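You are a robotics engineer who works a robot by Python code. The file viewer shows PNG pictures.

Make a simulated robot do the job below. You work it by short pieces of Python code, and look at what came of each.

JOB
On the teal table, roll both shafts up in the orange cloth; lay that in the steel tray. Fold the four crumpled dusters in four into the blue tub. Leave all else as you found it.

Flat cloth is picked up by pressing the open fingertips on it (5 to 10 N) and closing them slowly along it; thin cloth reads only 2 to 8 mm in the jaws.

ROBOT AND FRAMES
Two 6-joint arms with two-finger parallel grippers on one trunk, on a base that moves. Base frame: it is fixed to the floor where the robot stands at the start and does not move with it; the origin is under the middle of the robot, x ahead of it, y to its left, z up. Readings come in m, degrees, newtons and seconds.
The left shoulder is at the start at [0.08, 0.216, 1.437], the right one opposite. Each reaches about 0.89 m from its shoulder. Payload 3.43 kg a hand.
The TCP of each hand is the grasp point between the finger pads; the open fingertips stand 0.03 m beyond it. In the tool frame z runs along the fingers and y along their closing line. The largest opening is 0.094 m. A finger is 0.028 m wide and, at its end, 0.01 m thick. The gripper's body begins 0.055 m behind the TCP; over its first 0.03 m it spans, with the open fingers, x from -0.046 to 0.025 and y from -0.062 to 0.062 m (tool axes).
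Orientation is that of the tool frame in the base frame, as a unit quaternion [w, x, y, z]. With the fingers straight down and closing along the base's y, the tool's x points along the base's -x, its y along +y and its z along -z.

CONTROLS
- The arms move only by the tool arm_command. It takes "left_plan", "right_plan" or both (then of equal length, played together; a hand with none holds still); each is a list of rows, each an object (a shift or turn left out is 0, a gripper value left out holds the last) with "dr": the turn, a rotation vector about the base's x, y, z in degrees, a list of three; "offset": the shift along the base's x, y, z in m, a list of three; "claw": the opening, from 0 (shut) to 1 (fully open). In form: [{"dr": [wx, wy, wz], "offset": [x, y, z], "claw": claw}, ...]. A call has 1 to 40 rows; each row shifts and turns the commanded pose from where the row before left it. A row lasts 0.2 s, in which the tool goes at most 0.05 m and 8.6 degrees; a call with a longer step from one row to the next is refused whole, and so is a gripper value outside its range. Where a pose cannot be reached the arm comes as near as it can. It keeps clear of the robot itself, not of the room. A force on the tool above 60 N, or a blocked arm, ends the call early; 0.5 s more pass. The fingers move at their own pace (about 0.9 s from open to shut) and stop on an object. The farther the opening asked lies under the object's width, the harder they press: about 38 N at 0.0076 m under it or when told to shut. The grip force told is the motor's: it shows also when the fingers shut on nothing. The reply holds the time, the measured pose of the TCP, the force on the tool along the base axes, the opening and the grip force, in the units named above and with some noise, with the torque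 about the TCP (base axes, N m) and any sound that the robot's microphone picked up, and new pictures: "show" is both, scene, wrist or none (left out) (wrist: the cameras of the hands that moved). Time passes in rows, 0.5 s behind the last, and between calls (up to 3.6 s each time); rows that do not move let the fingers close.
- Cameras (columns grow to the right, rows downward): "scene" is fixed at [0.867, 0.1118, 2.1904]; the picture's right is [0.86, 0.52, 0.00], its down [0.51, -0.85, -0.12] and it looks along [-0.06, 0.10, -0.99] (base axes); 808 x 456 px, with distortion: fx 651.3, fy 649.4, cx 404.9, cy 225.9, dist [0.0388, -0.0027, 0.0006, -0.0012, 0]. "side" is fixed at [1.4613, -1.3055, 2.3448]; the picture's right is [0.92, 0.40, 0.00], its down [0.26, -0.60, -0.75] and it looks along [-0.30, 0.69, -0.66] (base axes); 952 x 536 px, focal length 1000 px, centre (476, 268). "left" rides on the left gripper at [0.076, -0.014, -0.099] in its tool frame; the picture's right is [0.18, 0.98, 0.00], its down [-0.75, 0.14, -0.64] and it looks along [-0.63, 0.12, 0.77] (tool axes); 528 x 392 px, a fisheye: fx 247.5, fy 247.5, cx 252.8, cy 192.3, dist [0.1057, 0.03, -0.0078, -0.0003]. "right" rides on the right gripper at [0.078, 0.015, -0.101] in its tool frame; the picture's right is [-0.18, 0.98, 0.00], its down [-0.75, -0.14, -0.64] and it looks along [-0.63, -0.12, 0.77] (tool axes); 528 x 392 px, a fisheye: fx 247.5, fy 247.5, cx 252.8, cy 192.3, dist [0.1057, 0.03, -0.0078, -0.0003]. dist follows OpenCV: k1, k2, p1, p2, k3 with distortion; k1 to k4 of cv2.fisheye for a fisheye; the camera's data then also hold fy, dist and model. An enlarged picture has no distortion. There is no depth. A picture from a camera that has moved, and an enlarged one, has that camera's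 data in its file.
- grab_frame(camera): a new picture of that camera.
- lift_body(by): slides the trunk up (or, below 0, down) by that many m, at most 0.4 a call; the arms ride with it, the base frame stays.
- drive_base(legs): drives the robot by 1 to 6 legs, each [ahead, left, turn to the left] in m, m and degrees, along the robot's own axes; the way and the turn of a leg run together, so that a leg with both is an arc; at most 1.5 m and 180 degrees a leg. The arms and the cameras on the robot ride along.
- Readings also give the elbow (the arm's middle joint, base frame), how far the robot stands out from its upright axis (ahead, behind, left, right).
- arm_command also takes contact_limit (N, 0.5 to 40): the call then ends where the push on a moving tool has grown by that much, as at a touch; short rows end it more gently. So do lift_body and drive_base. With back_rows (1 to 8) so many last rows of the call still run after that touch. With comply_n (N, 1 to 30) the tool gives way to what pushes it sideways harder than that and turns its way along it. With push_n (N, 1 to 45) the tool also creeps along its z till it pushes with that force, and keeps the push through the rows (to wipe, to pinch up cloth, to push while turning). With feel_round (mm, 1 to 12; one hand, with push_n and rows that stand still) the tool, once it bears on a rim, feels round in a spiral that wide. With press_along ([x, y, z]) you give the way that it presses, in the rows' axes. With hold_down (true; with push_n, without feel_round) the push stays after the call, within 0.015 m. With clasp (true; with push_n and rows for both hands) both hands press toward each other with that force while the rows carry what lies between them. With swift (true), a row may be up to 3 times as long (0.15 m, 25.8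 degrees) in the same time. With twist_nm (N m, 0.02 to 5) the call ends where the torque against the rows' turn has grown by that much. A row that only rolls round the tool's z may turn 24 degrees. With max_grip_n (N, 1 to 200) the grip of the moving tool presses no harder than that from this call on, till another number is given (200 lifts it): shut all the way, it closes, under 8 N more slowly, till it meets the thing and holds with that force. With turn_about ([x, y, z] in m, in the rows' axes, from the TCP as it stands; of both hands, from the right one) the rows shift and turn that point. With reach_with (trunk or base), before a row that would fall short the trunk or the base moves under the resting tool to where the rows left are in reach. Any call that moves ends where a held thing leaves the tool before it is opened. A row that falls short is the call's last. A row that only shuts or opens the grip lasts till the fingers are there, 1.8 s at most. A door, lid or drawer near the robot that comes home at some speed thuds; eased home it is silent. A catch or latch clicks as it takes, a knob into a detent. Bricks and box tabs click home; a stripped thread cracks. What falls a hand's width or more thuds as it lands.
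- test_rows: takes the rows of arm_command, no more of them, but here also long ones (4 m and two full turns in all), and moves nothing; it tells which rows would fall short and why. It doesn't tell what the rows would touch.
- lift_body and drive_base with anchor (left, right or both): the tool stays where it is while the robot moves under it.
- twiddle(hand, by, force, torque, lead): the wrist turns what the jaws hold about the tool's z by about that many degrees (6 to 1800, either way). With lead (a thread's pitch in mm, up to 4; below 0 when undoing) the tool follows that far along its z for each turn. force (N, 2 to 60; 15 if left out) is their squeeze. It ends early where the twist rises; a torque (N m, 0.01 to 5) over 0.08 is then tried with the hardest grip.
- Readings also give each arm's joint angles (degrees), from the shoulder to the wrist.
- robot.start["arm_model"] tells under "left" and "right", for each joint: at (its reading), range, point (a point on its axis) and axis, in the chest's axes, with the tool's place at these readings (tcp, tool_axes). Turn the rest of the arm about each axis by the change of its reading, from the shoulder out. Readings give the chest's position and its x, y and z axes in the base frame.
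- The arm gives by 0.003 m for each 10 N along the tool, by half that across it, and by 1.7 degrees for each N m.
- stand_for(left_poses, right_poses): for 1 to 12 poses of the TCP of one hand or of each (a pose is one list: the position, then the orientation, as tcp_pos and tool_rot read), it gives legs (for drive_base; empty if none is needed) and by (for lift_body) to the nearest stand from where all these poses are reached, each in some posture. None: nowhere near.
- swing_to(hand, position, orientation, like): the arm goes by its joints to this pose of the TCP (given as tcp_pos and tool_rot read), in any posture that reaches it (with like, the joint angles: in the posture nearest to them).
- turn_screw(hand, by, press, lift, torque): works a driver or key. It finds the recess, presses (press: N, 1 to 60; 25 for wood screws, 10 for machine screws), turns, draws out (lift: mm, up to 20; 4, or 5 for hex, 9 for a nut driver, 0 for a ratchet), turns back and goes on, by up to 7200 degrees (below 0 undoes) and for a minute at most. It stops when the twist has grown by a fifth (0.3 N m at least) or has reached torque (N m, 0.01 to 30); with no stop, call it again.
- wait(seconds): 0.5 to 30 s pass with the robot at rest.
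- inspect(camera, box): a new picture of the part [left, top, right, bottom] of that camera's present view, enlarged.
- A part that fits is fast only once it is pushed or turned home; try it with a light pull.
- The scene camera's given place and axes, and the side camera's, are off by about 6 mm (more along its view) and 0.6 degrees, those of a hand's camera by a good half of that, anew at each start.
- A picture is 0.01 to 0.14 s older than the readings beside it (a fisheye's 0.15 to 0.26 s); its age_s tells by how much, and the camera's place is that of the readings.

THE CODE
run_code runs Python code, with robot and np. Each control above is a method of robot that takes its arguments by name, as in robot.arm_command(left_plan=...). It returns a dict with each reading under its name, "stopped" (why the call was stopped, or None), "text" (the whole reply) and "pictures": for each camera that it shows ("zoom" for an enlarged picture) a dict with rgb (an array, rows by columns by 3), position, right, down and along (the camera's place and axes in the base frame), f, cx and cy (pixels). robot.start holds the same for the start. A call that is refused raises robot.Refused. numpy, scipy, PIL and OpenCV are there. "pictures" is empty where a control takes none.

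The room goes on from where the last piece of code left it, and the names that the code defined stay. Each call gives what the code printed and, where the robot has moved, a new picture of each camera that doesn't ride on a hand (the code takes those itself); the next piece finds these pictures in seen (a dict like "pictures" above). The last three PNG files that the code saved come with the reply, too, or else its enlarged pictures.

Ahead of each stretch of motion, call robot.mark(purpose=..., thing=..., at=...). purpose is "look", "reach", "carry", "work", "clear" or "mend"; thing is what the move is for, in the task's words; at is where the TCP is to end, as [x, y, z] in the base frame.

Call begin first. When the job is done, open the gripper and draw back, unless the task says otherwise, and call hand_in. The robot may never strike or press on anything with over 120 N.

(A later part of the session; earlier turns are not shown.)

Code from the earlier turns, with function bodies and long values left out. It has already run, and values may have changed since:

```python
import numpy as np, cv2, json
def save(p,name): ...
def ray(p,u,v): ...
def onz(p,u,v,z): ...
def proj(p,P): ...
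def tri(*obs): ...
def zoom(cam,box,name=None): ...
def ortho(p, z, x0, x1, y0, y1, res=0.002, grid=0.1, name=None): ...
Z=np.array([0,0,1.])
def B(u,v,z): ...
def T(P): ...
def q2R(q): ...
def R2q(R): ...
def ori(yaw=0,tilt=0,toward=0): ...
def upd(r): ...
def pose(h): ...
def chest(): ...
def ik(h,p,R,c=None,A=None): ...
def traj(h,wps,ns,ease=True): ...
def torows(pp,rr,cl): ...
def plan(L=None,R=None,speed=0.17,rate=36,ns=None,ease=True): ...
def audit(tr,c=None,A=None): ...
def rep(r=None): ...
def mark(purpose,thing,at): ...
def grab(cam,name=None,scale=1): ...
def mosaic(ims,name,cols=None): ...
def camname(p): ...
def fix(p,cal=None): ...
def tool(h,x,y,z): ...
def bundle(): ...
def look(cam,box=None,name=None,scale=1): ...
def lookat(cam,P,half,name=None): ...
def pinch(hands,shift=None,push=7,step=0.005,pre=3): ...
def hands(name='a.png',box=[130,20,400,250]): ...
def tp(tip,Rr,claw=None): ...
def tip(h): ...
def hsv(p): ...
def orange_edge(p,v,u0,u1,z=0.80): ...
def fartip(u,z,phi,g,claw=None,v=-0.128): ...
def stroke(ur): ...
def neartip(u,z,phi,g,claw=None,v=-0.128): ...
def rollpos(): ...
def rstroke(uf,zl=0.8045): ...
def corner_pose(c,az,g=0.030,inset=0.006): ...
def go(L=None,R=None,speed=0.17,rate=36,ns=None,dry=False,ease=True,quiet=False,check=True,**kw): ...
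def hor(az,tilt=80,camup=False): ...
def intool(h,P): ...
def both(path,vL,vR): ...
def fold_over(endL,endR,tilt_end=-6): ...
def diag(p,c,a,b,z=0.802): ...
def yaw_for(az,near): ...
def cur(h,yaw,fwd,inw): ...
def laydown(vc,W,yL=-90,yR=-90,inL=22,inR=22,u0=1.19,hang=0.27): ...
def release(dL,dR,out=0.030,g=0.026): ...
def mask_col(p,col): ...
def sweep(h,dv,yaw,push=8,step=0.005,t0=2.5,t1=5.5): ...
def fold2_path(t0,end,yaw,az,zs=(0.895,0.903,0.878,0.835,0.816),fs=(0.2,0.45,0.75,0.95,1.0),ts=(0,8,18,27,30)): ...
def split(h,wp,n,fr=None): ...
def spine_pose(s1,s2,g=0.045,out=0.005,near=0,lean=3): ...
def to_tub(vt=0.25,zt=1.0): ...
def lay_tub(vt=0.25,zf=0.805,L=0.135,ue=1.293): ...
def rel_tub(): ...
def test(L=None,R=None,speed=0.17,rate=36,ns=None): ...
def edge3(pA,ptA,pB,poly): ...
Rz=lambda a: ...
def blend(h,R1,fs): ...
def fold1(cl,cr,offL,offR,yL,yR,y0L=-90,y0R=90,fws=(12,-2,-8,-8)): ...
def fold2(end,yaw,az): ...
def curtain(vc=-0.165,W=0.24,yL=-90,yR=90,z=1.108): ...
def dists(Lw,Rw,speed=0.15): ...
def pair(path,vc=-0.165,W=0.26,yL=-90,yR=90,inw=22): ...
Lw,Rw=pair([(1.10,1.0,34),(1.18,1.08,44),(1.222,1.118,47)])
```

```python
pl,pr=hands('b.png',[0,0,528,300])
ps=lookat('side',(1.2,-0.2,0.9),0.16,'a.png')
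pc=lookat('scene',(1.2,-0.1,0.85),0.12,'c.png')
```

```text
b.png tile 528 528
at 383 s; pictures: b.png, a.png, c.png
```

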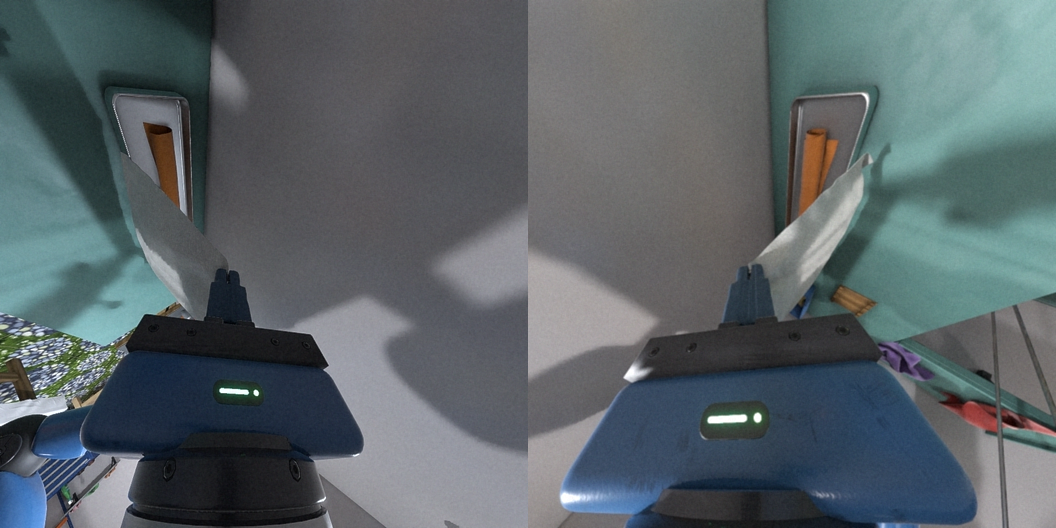

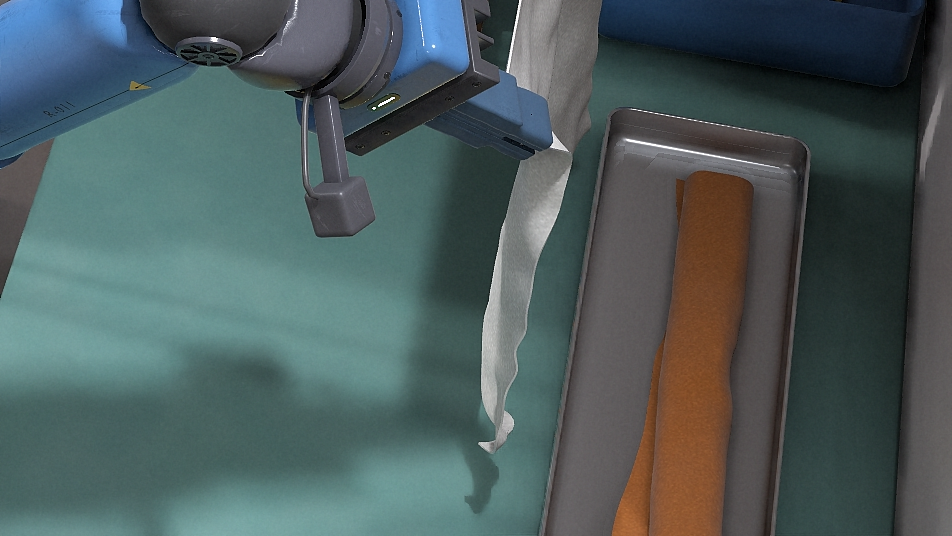

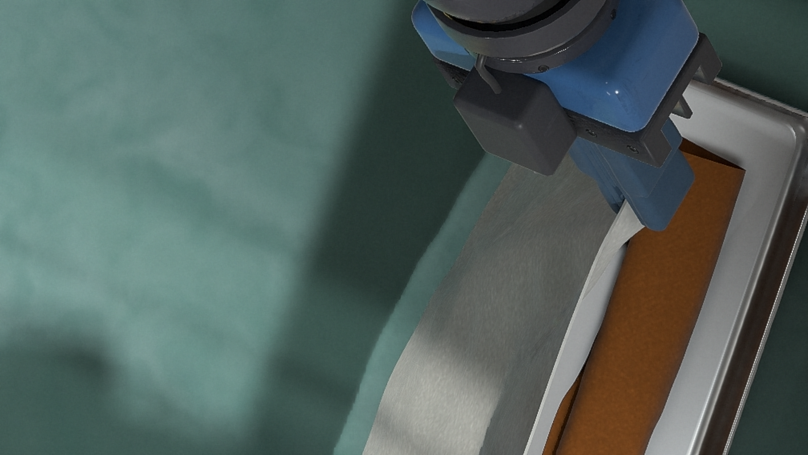

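```python
print(tri((ps,480,444),(pr,873-528,160)), tri((ps,493,454),(pr,866-528,154)))
pz=lookat('side',(1.225,-0.31,0.85),0.035,'a.png')
pq=look('right',[310,50,390,130],'b.png')
print(edge3(pc,(420,330),pl,[(120,153),(125,200),(135,235),(150,265)]))
```

```text
(array([ 1.2194, -0.2979,  0.863 ]), np.float64(0.00016208766169185462)) (array([ 1.2288, -0.3059,  0.8677]), np.float64(0.001418776710169783))
(array([ 1.1936, -0.1314,  0.962 ]), np.float64(7.235991353281704e-06))
at 383 s; pictures: a.png, b.png
```

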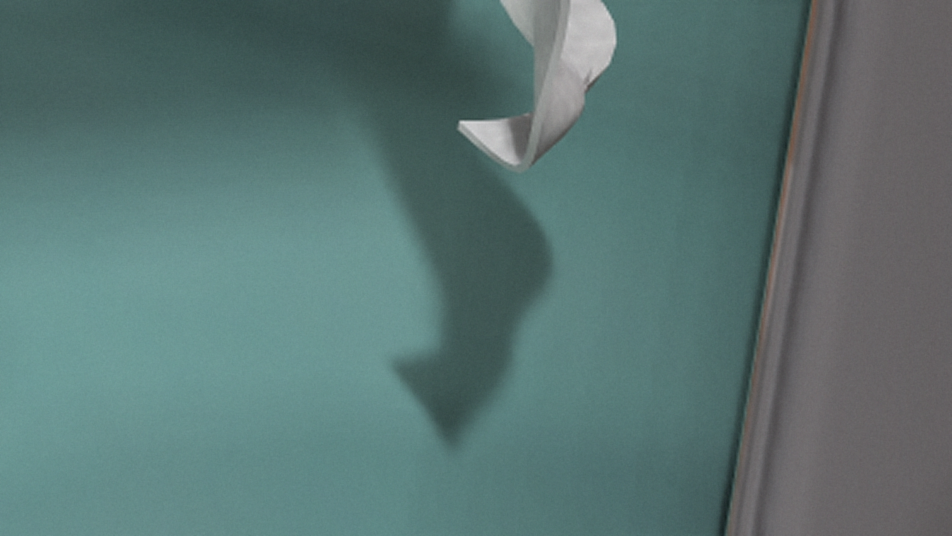

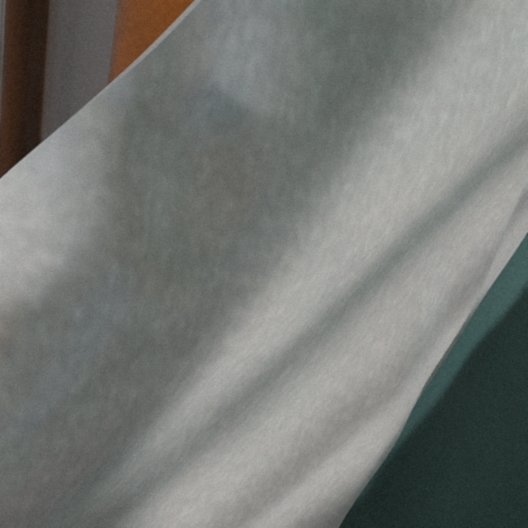

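```python
def laydown2(hang,W,vc=-0.165,yL=-90,yR=90):
    z0=0.80+hang
    return pair([(1.208,z0+0.012,46),(1.155,z0-0.014,42),(1.098,z0-0.066,34),(1.035,z0-0.143,24)],vc,W,yL,yR)
Lw,Rw=laydown2(0.273,0.26)
test(Lw,Rw,0.14)
mark('work','grey duster',Rw[-1][0])
go(L=Lw,R=Rw,speed=[0.1,0.15,0.15,0.15])
pl,pr=hands('b.png',[60,0,460,330])
ps=lookat('side',(1.12,-0.165,0.84),0.17,'a.png')
pc=lookat('scene',(1.12,-0.1,0.82),0.14,'c.png')
```

```text
[2 3 3 4] 12 every row is in reach
left jmin [-32. -15. 126.   4. -88. -76.] jmax [-22.  13. 132.   7. -82. -62.] jend [-32. -15. 128.   7. -82. -62.] elbow vmax 0.214 zmin 1.033 wrist vmax 0.054 cam vmax 0.084 zmin 1.008
right jmin [  23.  -15.  125.   32. -103. -117.] jmax [  33.   13.  132.   38.  -96. -102.] jend [  33.  -15.  128.   32. -103. -117.] elbow vmax -0.217 zmin 1.033 wrist vmax -0.383 cam vmax -0.416 zmin 1.008
left [ 1.0228 -0.0238  0.955 ] z [ 0.38 -0.38 -0.84] F [ 1.9 -1.2  0.6] gap 0.002 grip 37.9
right [ 1.0234 -0.3063  0.9555] z [ 0.38  0.38 -0.85] F [-0.3  1.9  3.1] gap 0.002 grip 37.7
  > left joints allow a turn about the tool's z of: [110.0, -230.0]
  > right joints allow a turn about the tool's z of: [290.0, -50.0]
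b.png tile 528 528
at 386 s; pictures: scene, side, b.png, a.png, c.png
```

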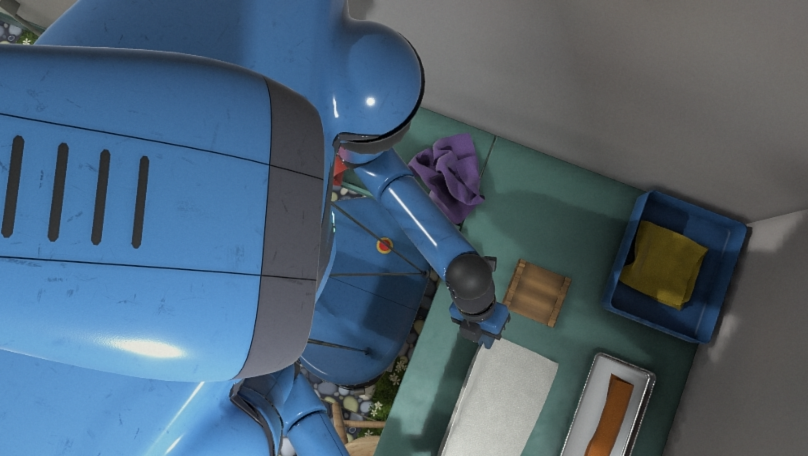

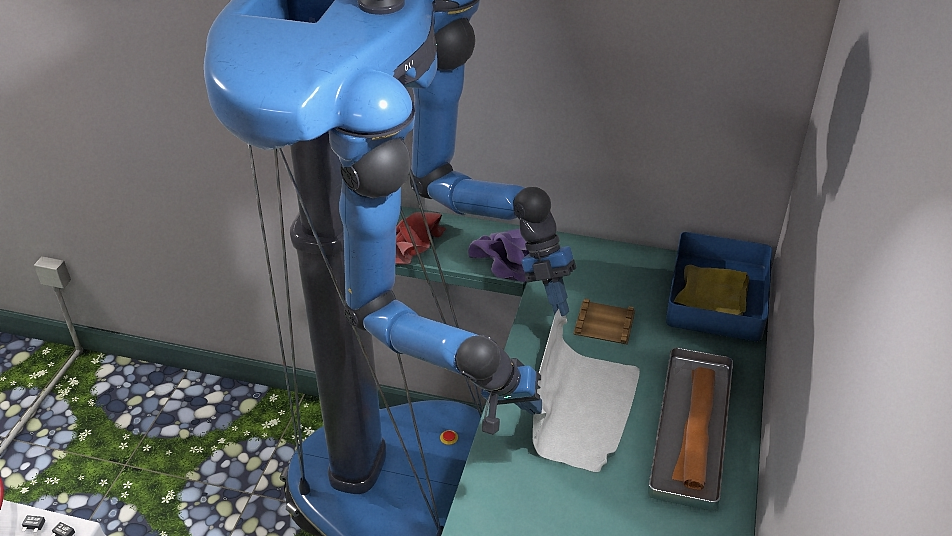

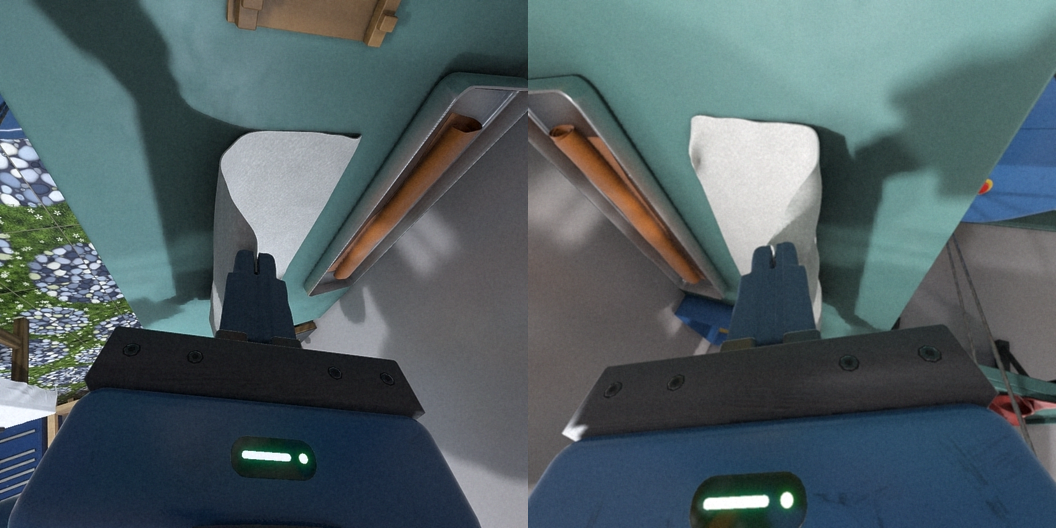

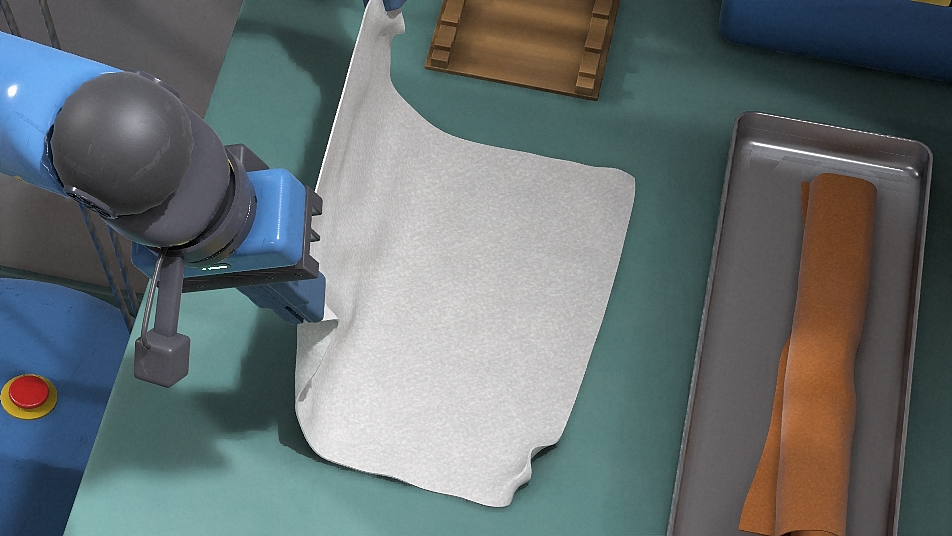

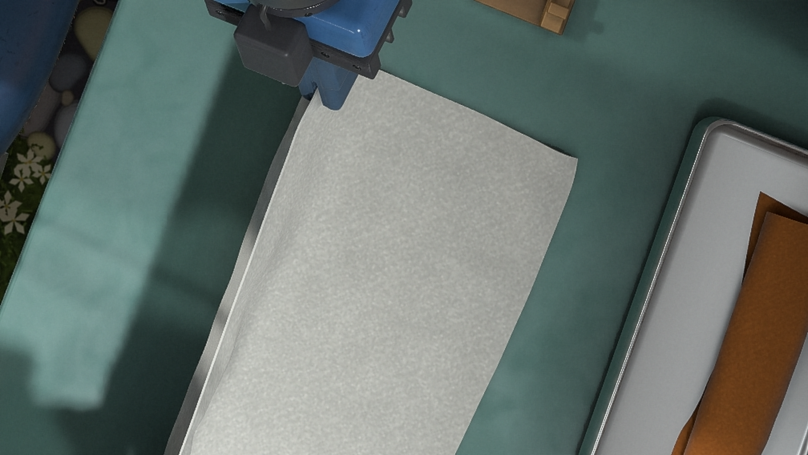

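```python
cl,e1=tri((ps,635,177),(pc,577,158)); a_=onz(ps,570,410,0.801); b_=onz(ps,470,501,0.801); b0=onz(ps,360,473,0.801); print(cl,e1,a_,b_,b0)
e=(a_-cl); e[2]=0; e/=np.linalg.norm(e); cr=cl+e*0.289; print(cr)
Lw,Rw=fold1(cl,cr,(0.024,0.016),(0.024,0.017),-62,62); test(Lw,Rw,0.12); print(Lw[-1][0],Rw[-1][0]); dists(Lw,Rw,0.12)
mark('work','grey duster',Rw[-1][0])
go(L=Lw,R=Rw,speed=0.12)
pl,pr=hands('b.png',[100,20,430,300])
pc=lookat('scene',(1.12,-0.12,0.82),0.14,'c.png')
```

```text
[ 1.2041 -0.0236  0.8   ] 0.00013585222315794284 [ 1.1915 -0.2303  0.801 ] [ 1.1438 -0.3143  0.801 ] [ 1.0759 -0.3103  0.801 ]
[ 1.1866 -0.3121  0.8   ]
[3 4 3 1] 11 every row is in reach
left jmin [ -32.  -15.   57.    6. -102.  -62.] jmax [-23.  29. 128.  11. -81. -38.] jend [-24.  29.  57.   6. -92. -38.] elbow vmax 0.215 zmin 1.033 wrist vmax 0.053 cam vmax 0.084 zmin 0.939
right jmin [   7.  -15.   75.    2. -111. -117.] jmax [  33.   18.  128.   32. -101.  -69.] jend [   7.   18.   75.    2. -101.  -69.] elbow vmax -0.217 zmin 1.033 wrist vmax -0.306 cam vmax -0.362 zmin 0.941
[ 1.1834 -0.0365  0.8377] [ 1.1678 -0.2952  0.8377]
[0.26, 0.26, 0.259, 0.259, 0.259, 0.258, 0.258, 0.257, 0.257, 0.257, 0.256, 0.256]
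left [ 1.1836 -0.0375  0.8396] z [-0.14 -0.05 -0.99] F [-0.6 -1.9  4.1] gap 0.002 grip 38.1
right [ 1.1674 -0.296   0.8399] z [-0.14  0.05 -0.99] F [-0.2 -0.3  6.4] gap 0.002 grip 37.9
  > left joints allow a turn about the tool's z of: [130.0, -210.0]
  > right joints allow a turn about the tool's z of: [240.0, -100.0]
b.png tile 528 528
at 389 s; pictures: scene, side, b.png, c.png
```

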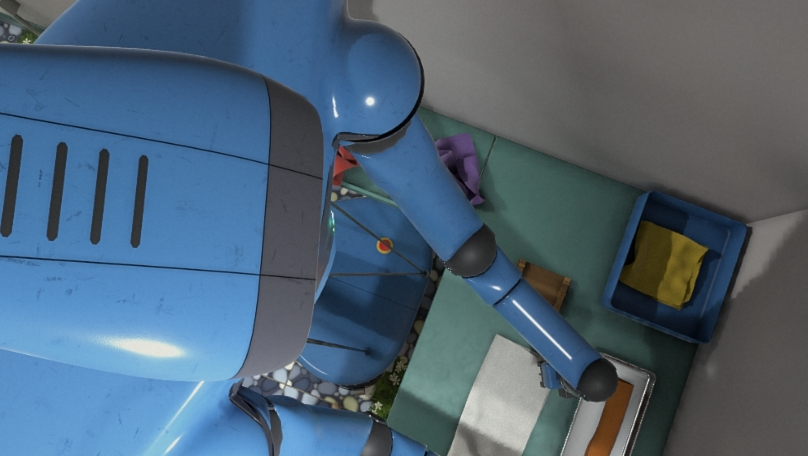

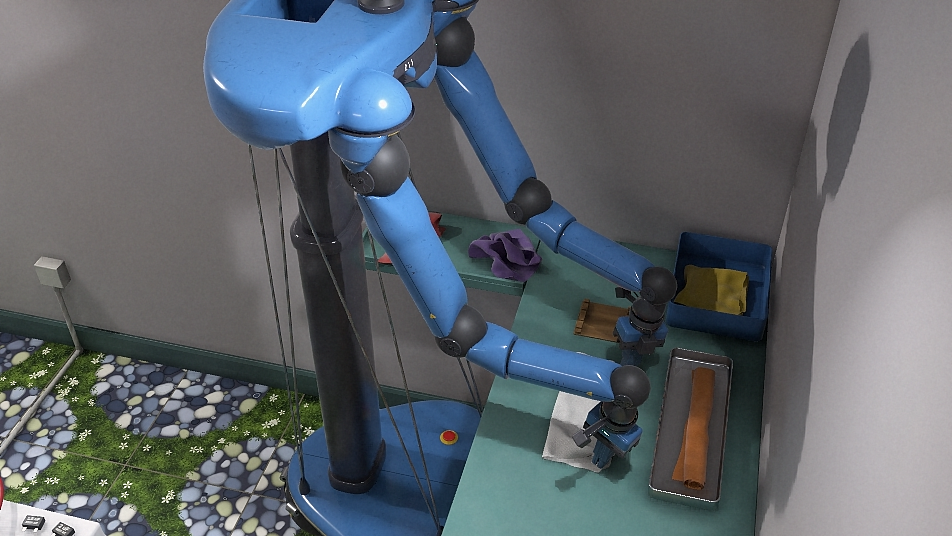

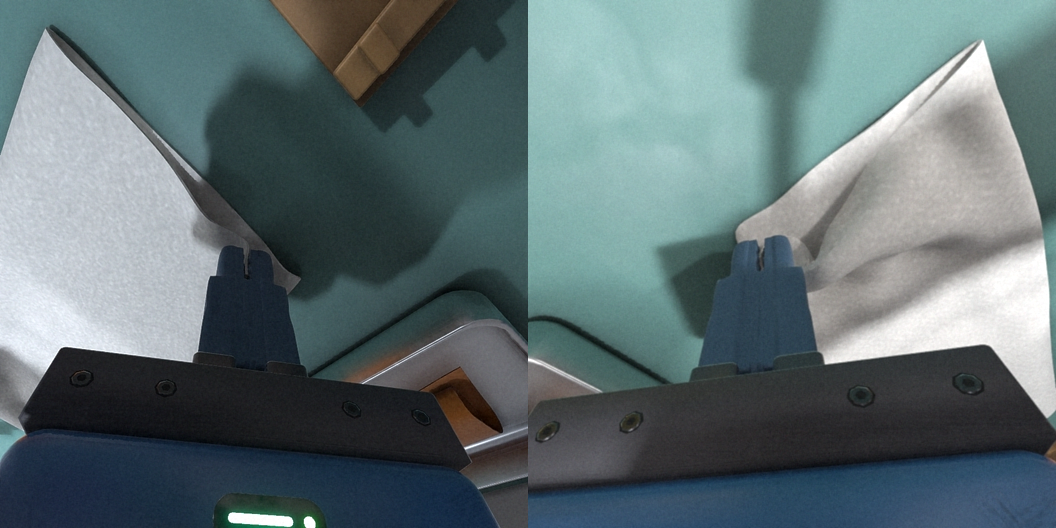

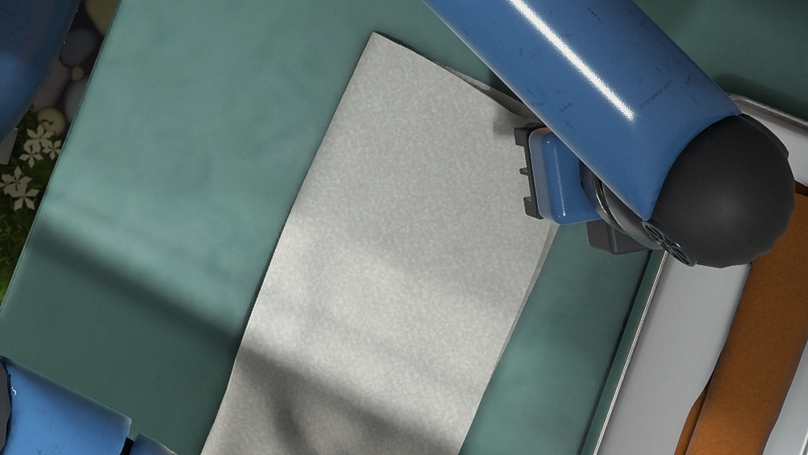

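```python
def release(dL,dR,out=0.030,g=0.026,up=0.002):
    W={}
    for h,dd in (('left',dL),('right',dR)):
        t0=tip(h); Rr=pose(h)[1]; dd=np.array([dd[0],dd[1],0.]); dd/=np.linalg.norm(dd)
        W[h]=[tp(t0+dd*0.003+Z*up,Rr,g),tp(t0+dd*0.013+Z*(up+0.001),Rr),tp(t0+dd*out+Z*(up+0.006),Rr)]
    return W['left'],W['right']
Lw,Rw=release((1,0.6),(1,-0.8),out=0.024,up=0.003)
Lw+=[tp((1.18,0.02,0.87),ori(-48)),tp((1.09,0.17,0.885),ori(-18),0.045)]
Rw+=[tp((1.17,-0.325,0.855),ori(42)),tp((1.12,-0.325,0.875),ori(-3,2.5,87),0.05)]
test(Lw,Rw,0.12,ns=[3,1,2,3,6])
mark('clear','grey duster',Rw[-1][0])
go(L=Lw,R=Rw,ns=[3,1,2,3,6])
pr=look('right',[130,20,430,280],'b.png')
ps=lookat('side',(1.12,-0.18,0.81),0.14,'a.png')
pc=lookat('scene',(1.12,-0.12,0.81),0.14,'c.png')
```

```text
[3 1 2 3 6] 15 every row is in reach
left jmin [ -24.    2.   53.   -0. -112.  -40.] jmax [ -3.  32. 110.   6. -92. -16.] jend [  -3.    2.  110.   -0. -112.  -16.] elbow vmax 0.183 zmin 1.037 wrist vmax 0.170 cam vmax 0.180 zmin 0.941
right jmin [   7.    7.   71.   -0. -109.  -70.] jmax [  13.   22.  101.    3. -101.   -9.] jend [  13.    7.  101.    3. -109.   -9.] elbow vmax -0.265 zmin 1.043 wrist vmax -0.306 cam vmax -0.312 zmin 0.944
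left [1.0895 0.1703 0.9131] z [-0.  0. -1.] F [ 0.2 -1.5  0.8] gap 0.0449 grip 0.0
right [ 1.1193 -0.3257  0.9025] z [ 0.01  0.05 -1.  ] F [-0.2  2.5  1.1] gap 0.0499 grip 0.1
  > left joints allow a turn about the tool's z of: [150.0, -180.0]
  > right joints allow a turn about the tool's z of: [180.0, -160.0]
at 394 s; pictures: scene, side, b.png, a.png, c.png
```

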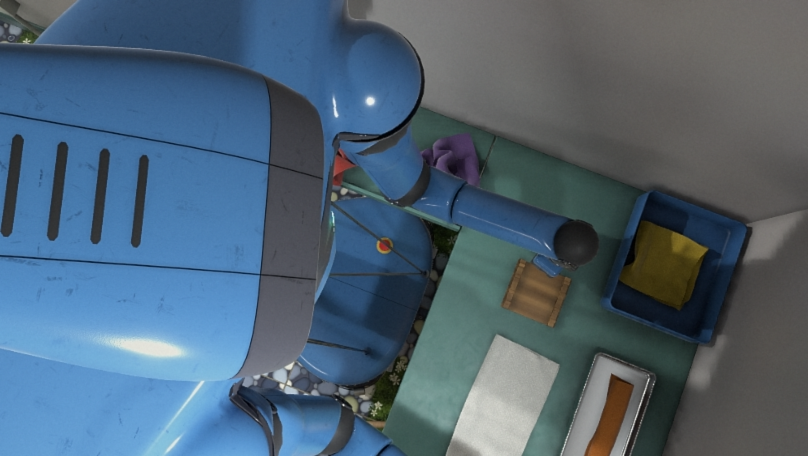

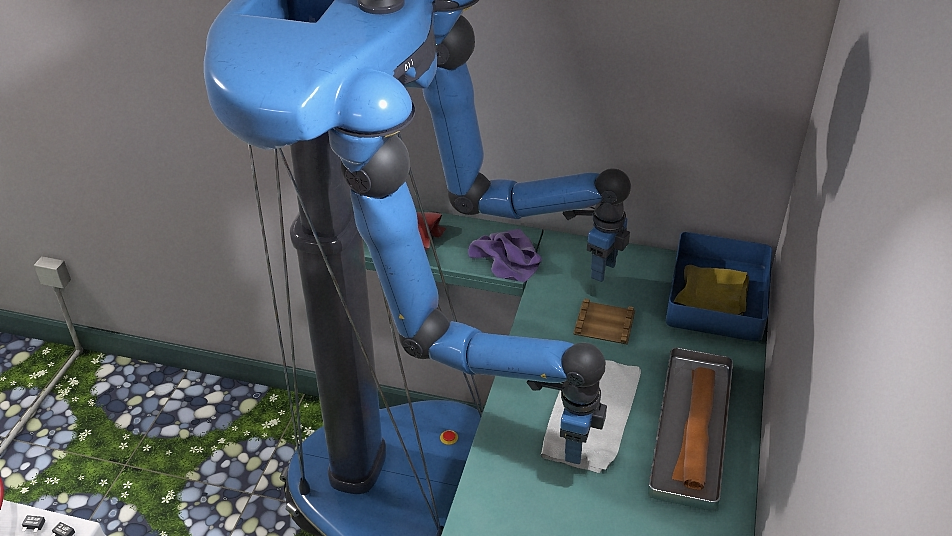

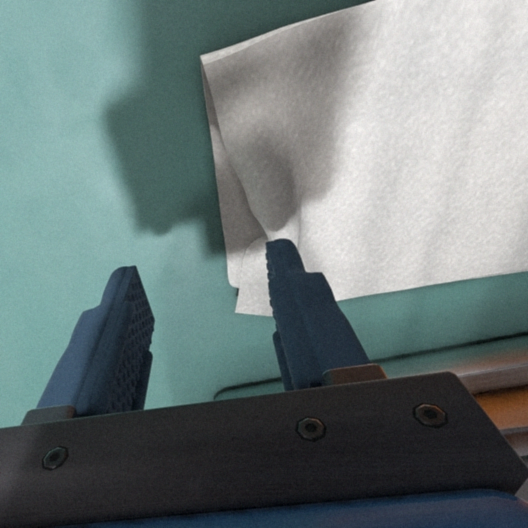

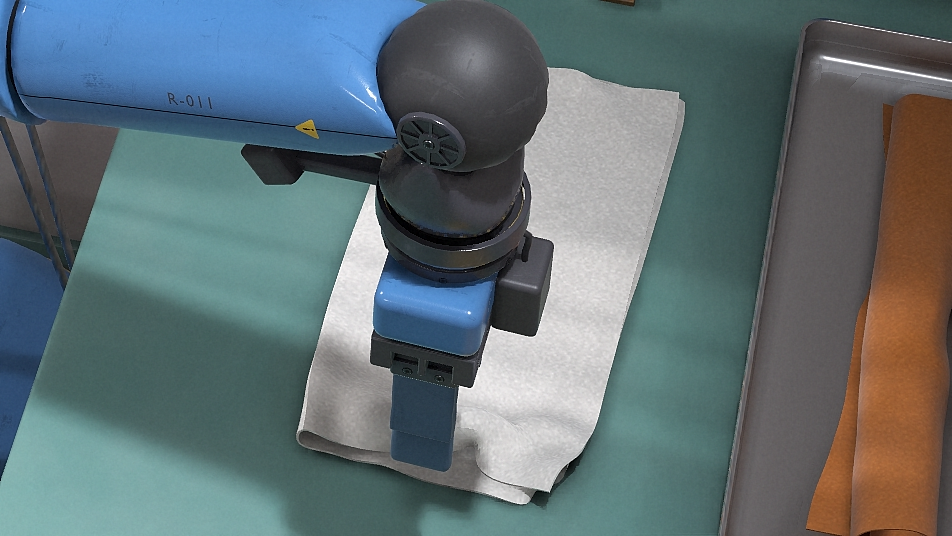

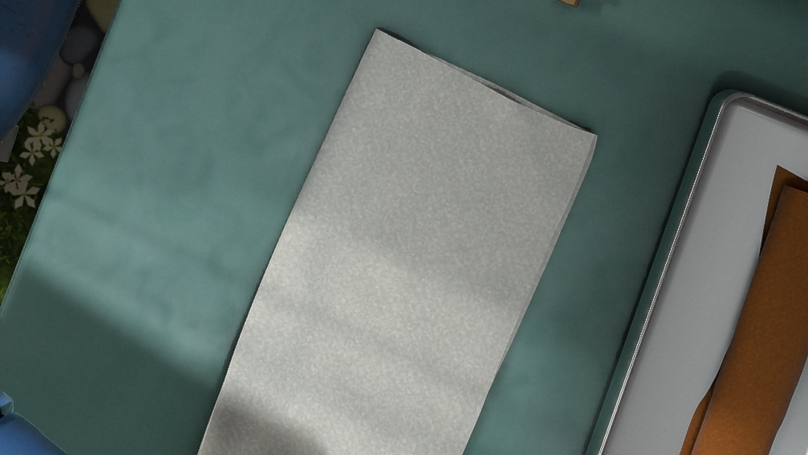

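```python
nl=onz(pc,378,28,0.806); fl=onz(pc,597,134,0.802); nr,e=tri((ps,297,434),(pr,201,56)); fr,e2=tri((ps,551,492),(pr,235,313))
print(nl,fl,nr,e,fr,e2)
for q in [(212,150),(220,210),(228,270)]: print('bottom edge',onz(pr,*q,0.801))
for q in [(225,145),(245,200),(262,230)]: print('top edge',onz(pr,*q,0.806),onz(pr,*q,0.812))
```

```text
[ 1.0629 -0.0137  0.806 ] [ 1.2066 -0.0242  0.802 ] [ 1.0501 -0.3065  0.8084] 0.0008789242283786188 [ 1.1779 -0.3166  0.8155] 0.0011551897303761778
bottom edge [ 1.086  -0.3102  0.801 ]
bottom edge [ 1.1161 -0.3127  0.801 ]
bottom edge [ 1.1536 -0.3158  0.801 ]
top edge [ 1.0845 -0.3035  0.806 ] [ 1.0834 -0.3038  0.812 ]
top edge [ 1.1127 -0.2985  0.806 ] [ 1.1107 -0.2989  0.812 ]
top edge [ 1.1314 -0.2918  0.806 ] [ 1.1289 -0.2925  0.812 ]
at 394 s; pictures: none, as the robot has not moved
```

```python
ax=(nl+fl)/2-(nr+fr+np.array([0.012,0,0]))/2; ax[2]=0; ax/=np.linalg.norm(ax); az=np.degrees(np.arctan2(ax[1],ax[0])); yaw=yaw_for(az,0); print(az,yaw)
edge=np.array([1.113,-0.3125,0.8]); g=0.054
c=edge+ax*(g/2-0.004); Rg=ori(yaw,2.5,az)
w=[tp((c[0],c[1],0.835),Rg,g),tp((c[0],c[1],0.808),Rg)]
mark('reach','grey duster',w[-1][0])
go(R=w,speed=[0.12,0.08],quiet=True)
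pr0=look('right',[130,60,400,260])
sweep('right',ax,yaw)
pr=look('right',[170,80,370,280]); mosaic([pr0,pr],'b.png')
ps=lookat('side',(1.115,-0.27,0.81),0.06,'a.png')
```

```text
87.11117058398206 -2.8888294160179413
left [1.0897 0.1705 0.913 ] z [-0.  0. -1.] F [-0.1 -1.3  0.8] gap 0.0449 grip 0.1
right [ 1.1169 -0.2694  0.8317] z [ 0.01  0.09 -1.  ] F [-2.2 -2.9  7.3] gap 0.0033 grip 37.8
  > right joints allow a turn about the tool's z of: [170.0, -170.0]
b.png tile 528 528
at 399 s; pictures: scene, side, b.png, a.png
```

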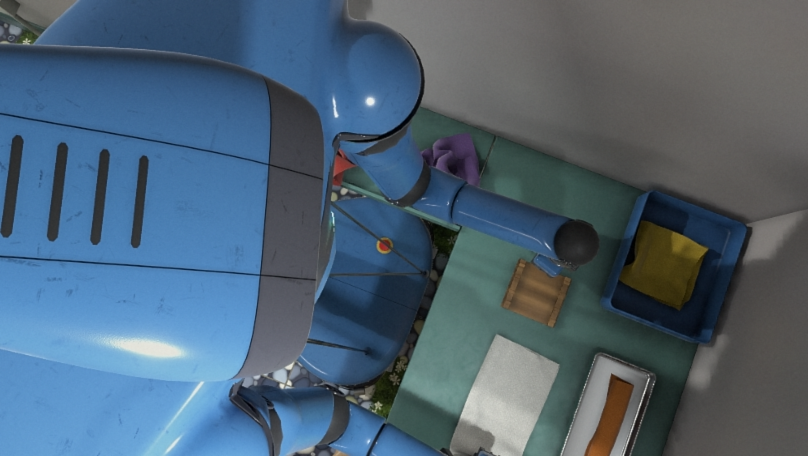

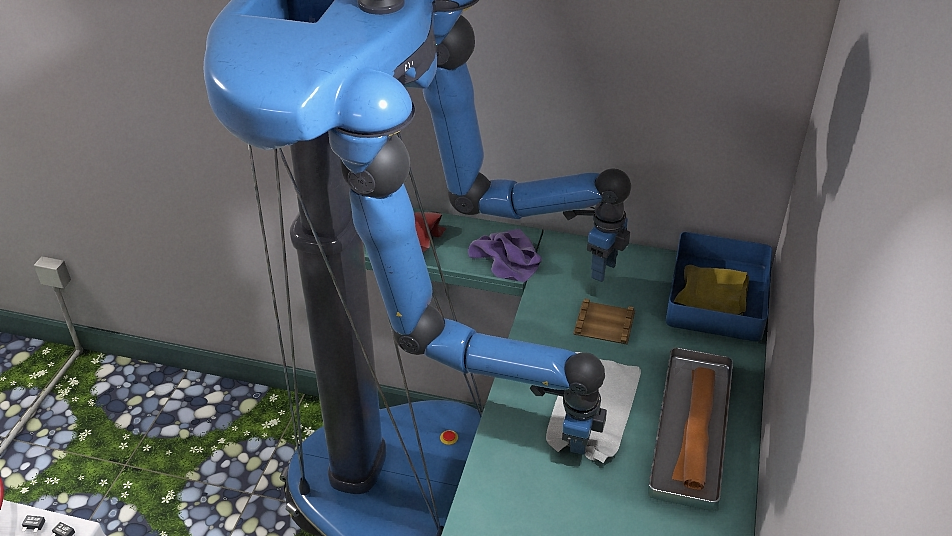

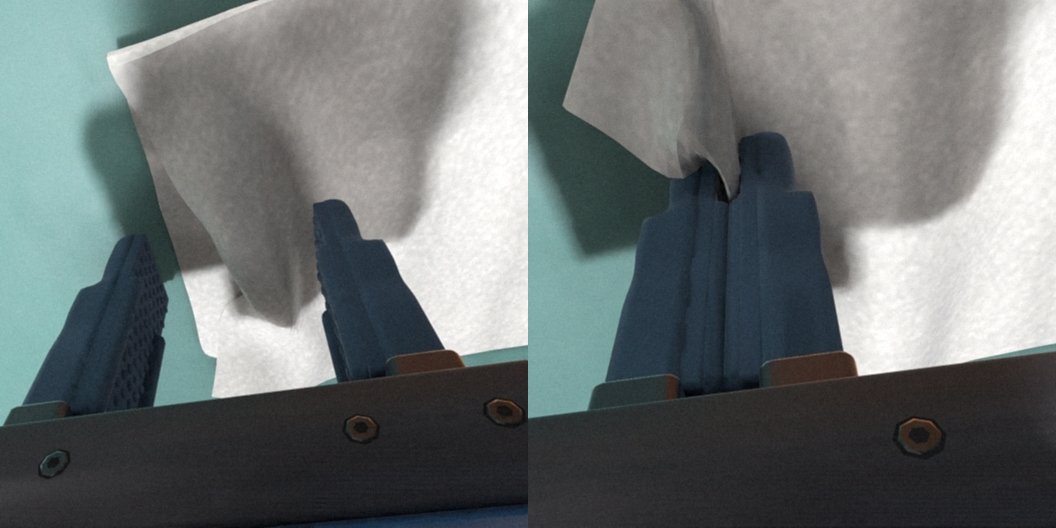

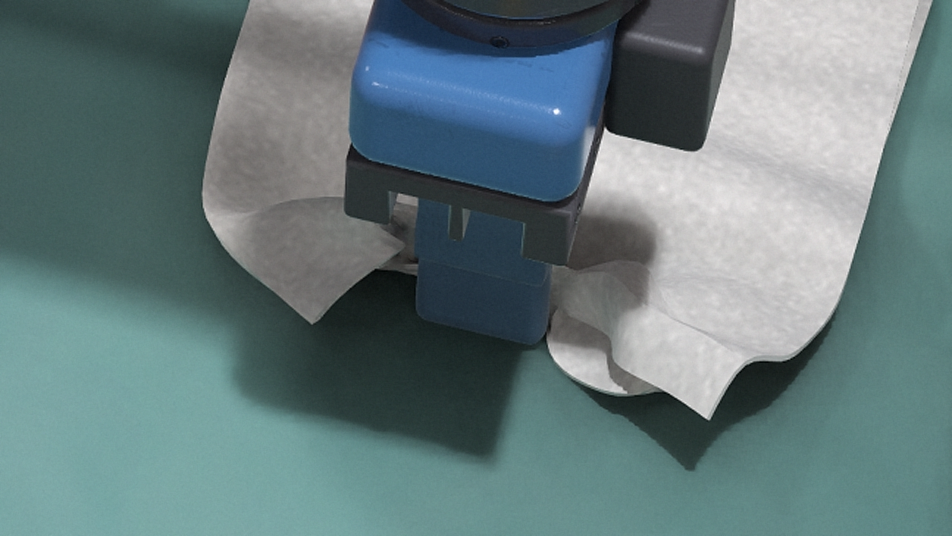

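```python
end=np.array([1.124,-0.060,0.804])
w=fold2(end,yaw,az); test(None,w,0.14)
mark('work','grey duster',w[-1][0])
go(R=w[:2],speed=0.13)
ps=lookat('side',(1.12,-0.22,0.85),0.09,'a.png')
pr=look('right',[100,20,400,280],'b.png')
```

```text
[2 2 2 3 3 1] 13 every row is in reach
right jmin [ -34.    4.   71.  -16. -114.   -3.] jmax [  6.  20. 106.   5. -96.  35.] jend [ -34.   20.   71.  -16. -103.   35.] elbow vmax -0.158 zmin 1.038 wrist vmax 0.020 cam vmax 0.003 zmin 0.933
left [1.0902 0.1706 0.9129] z [-0.  0. -1.] F [-0.1 -1.2  0.8] gap 0.0449 grip 0.0
right [ 1.1184 -0.2137  0.9203] z [-0.  0. -1.] F [-1.9 -0.9  0.7] gap 0.0033 grip 37.8
  > right joints allow a turn about the tool's z of: [160.0, -180.0]
at 401 s; pictures: scene, side, a.png, b.png
```

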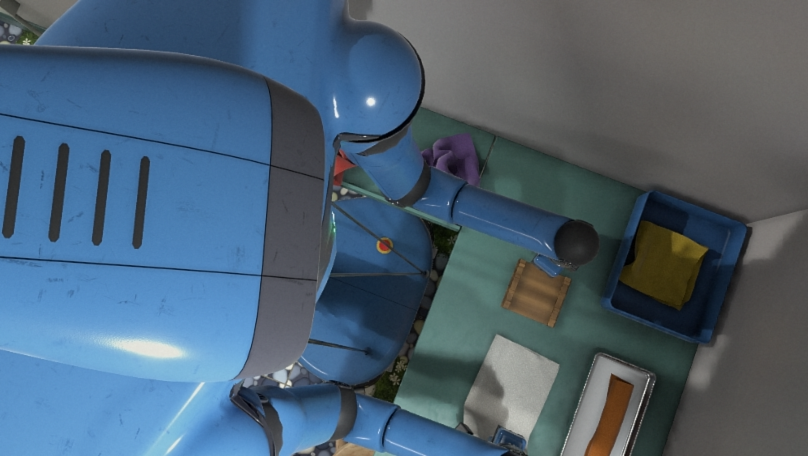

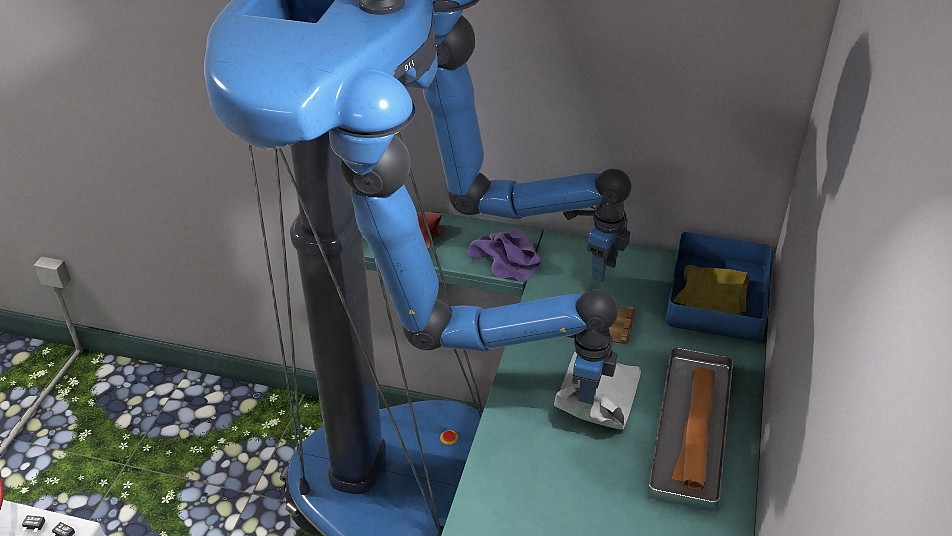

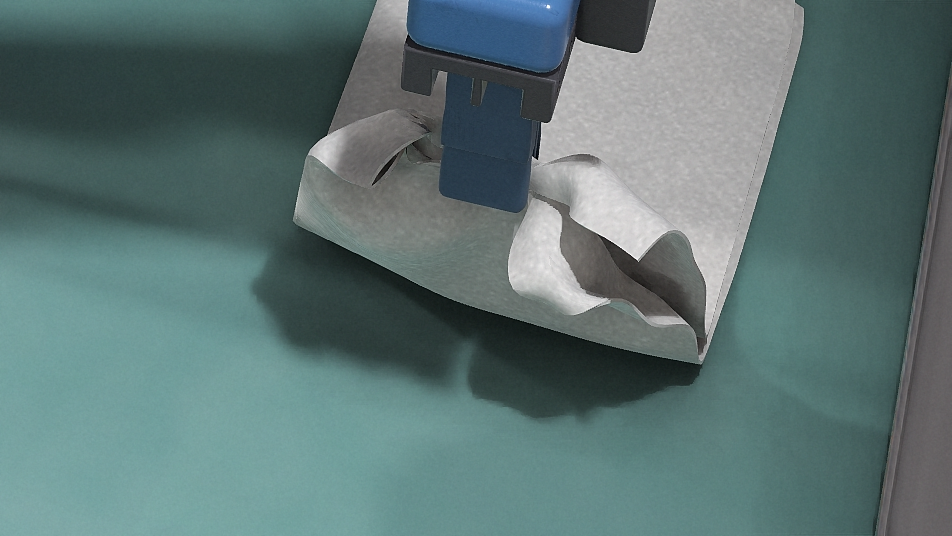

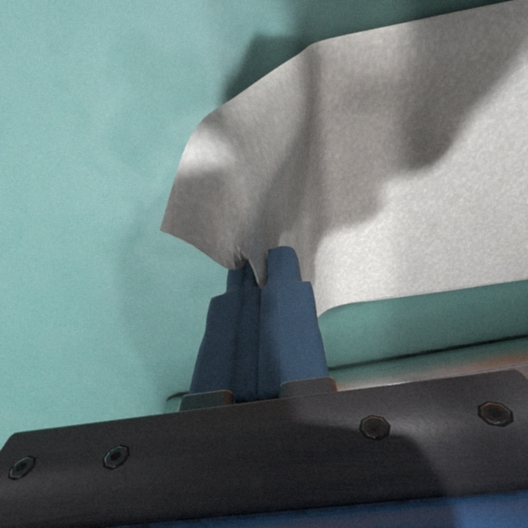

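```python
go(R=w[2:],speed=0.14)
ps0=lookat('side',(1.125,-0.1,0.82),0.10,'c.png')
t0=tip('right')
w2=[tp(t0+ax*0.001,ori(yaw,10,az+180),0.03),tp(np.array([*(t0+ax*0.003)[:2],0.8155]),ori(yaw,3,az),None)]
mark('clear','grey duster',w2[-1][0])
go(R=w2,ns=[3,2])
ps=lookat('side',(1.125,-0.1,0.82),0.10,'a.png')
pr=look('right',[130,20,400,260],'b.png')
```

```text
left [1.09   0.1705 0.9129] z [-0.  0. -1.] F [-0.  -1.3  0.8] gap 0.0449 grip 0.0
right [ 1.1242 -0.0502  0.8442] z [-0.02 -0.34 -0.94] F [-0.1 -0.1  2.4] gap 0.0033 grip 37.9
  > right joints allow a turn about the tool's z of: [130.0, -200.0]
left [1.09   0.1702 0.913 ] z [-0.  0. -1.] F [ 0.3 -1.1  1.6] gap 0.0449 grip 0.1
right [ 1.1231 -0.0592  0.8458] z [ 0.01  0.05 -1.  ] F [ 0.8 -0.1  0.5] gap 0.0304 grip 0.1
  > right joints allow a turn about the tool's z of: [140.0, -200.0]
at 405 s; pictures: scene, side, c.png, a.png, b.png
```

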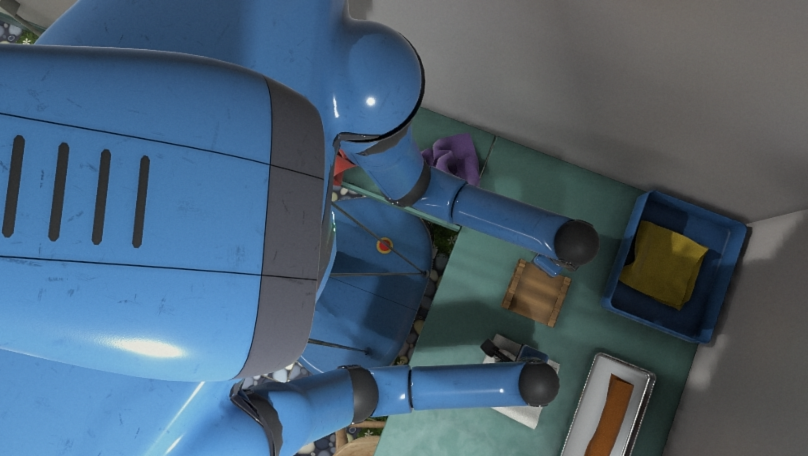

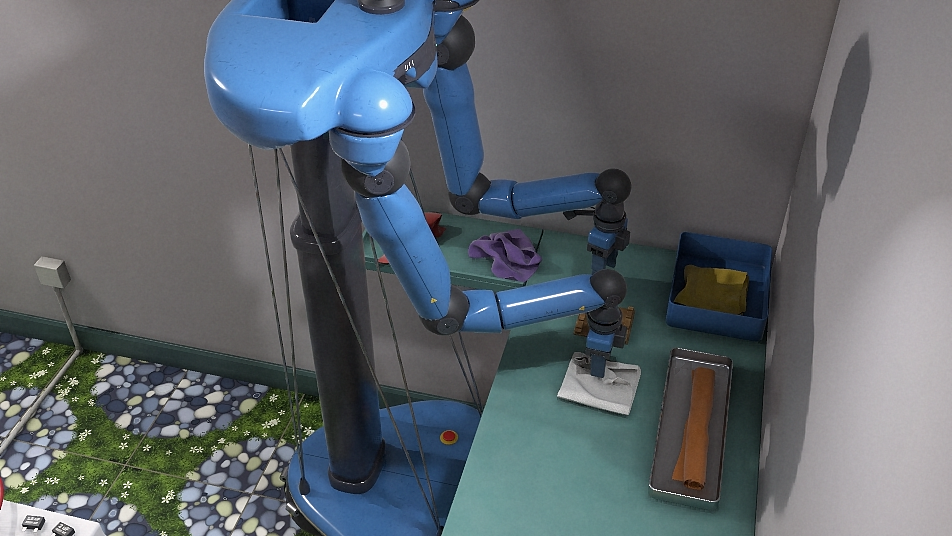

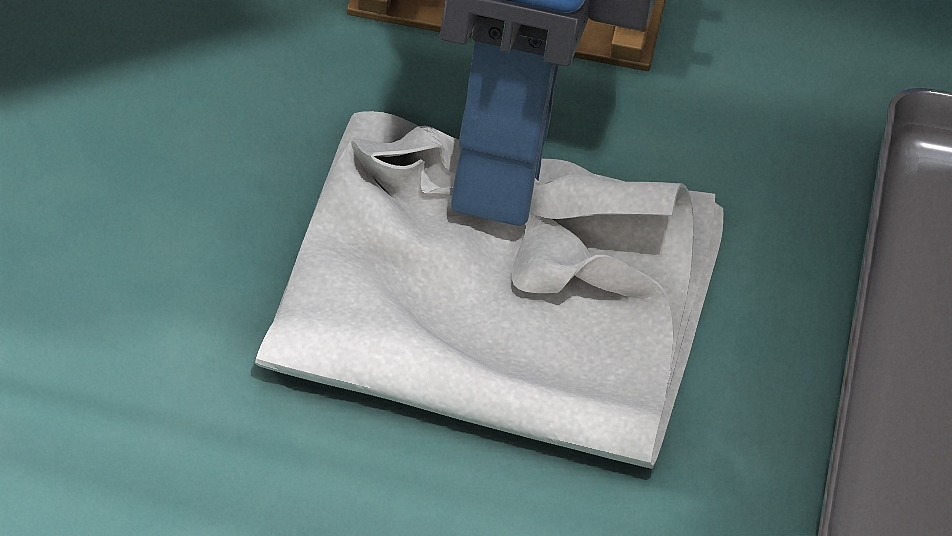

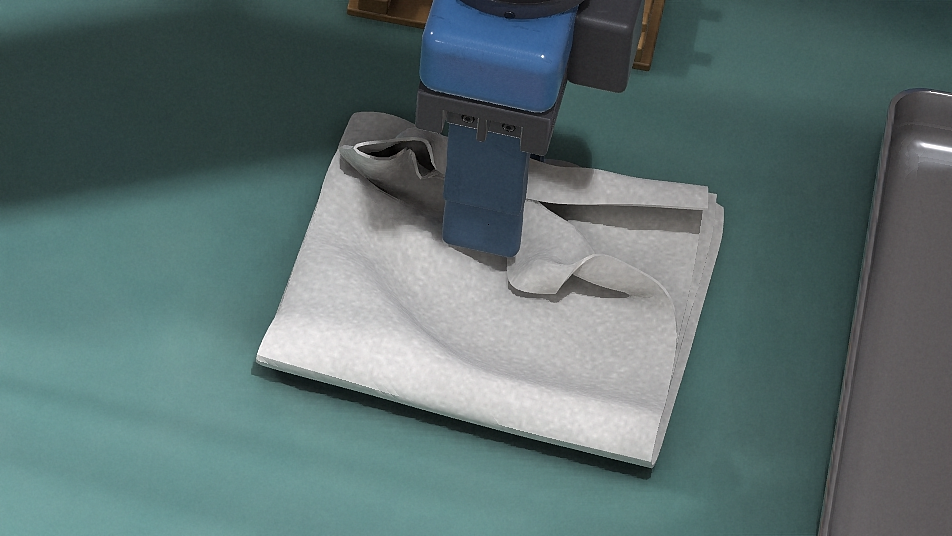

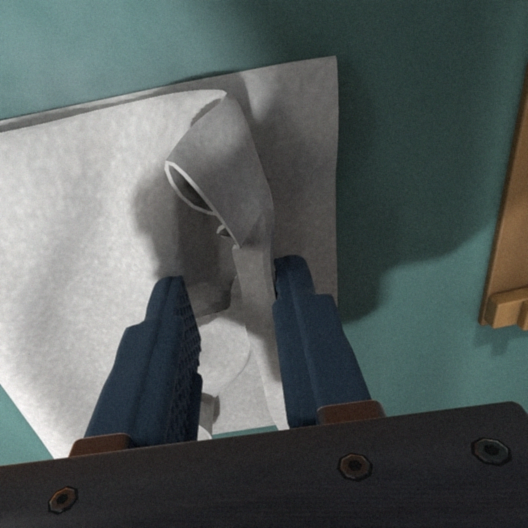

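```python
Rr=ori(yaw,3,az)
w=[tp((1.128,-0.040,0.8135),Rr),tp((1.132,-0.018,0.8135),Rr),tp((1.134,0.002,0.818),Rr),tp((1.133,0.004,0.86),Rr)]
mark('work','grey duster',w[-1][0])
go(R=w,speed=0.08)
ps=lookat('side',(1.125,-0.1,0.82),0.10,'a.png')
pr=look('right',[60,20,400,300],'b.png')
pc=lookat('scene',(1.125,-0.1,0.82),0.11,'c.png')
```

```text
left [1.09   0.1706 0.9128] z [-0.  0. -1.] F [ 0.3 -1.3  1.7] gap 0.0449 grip 0.1
right [1.1333 0.0027 0.8902] z [-0.    0.05 -1.  ] F [-0.3  0.9 -0.6] gap 0.0304 grip 0.0
  > right joints allow a turn about the tool's z of: [130.0, -200.0]
at 407 s; pictures: scene, side, a.png, b.png, c.png
```

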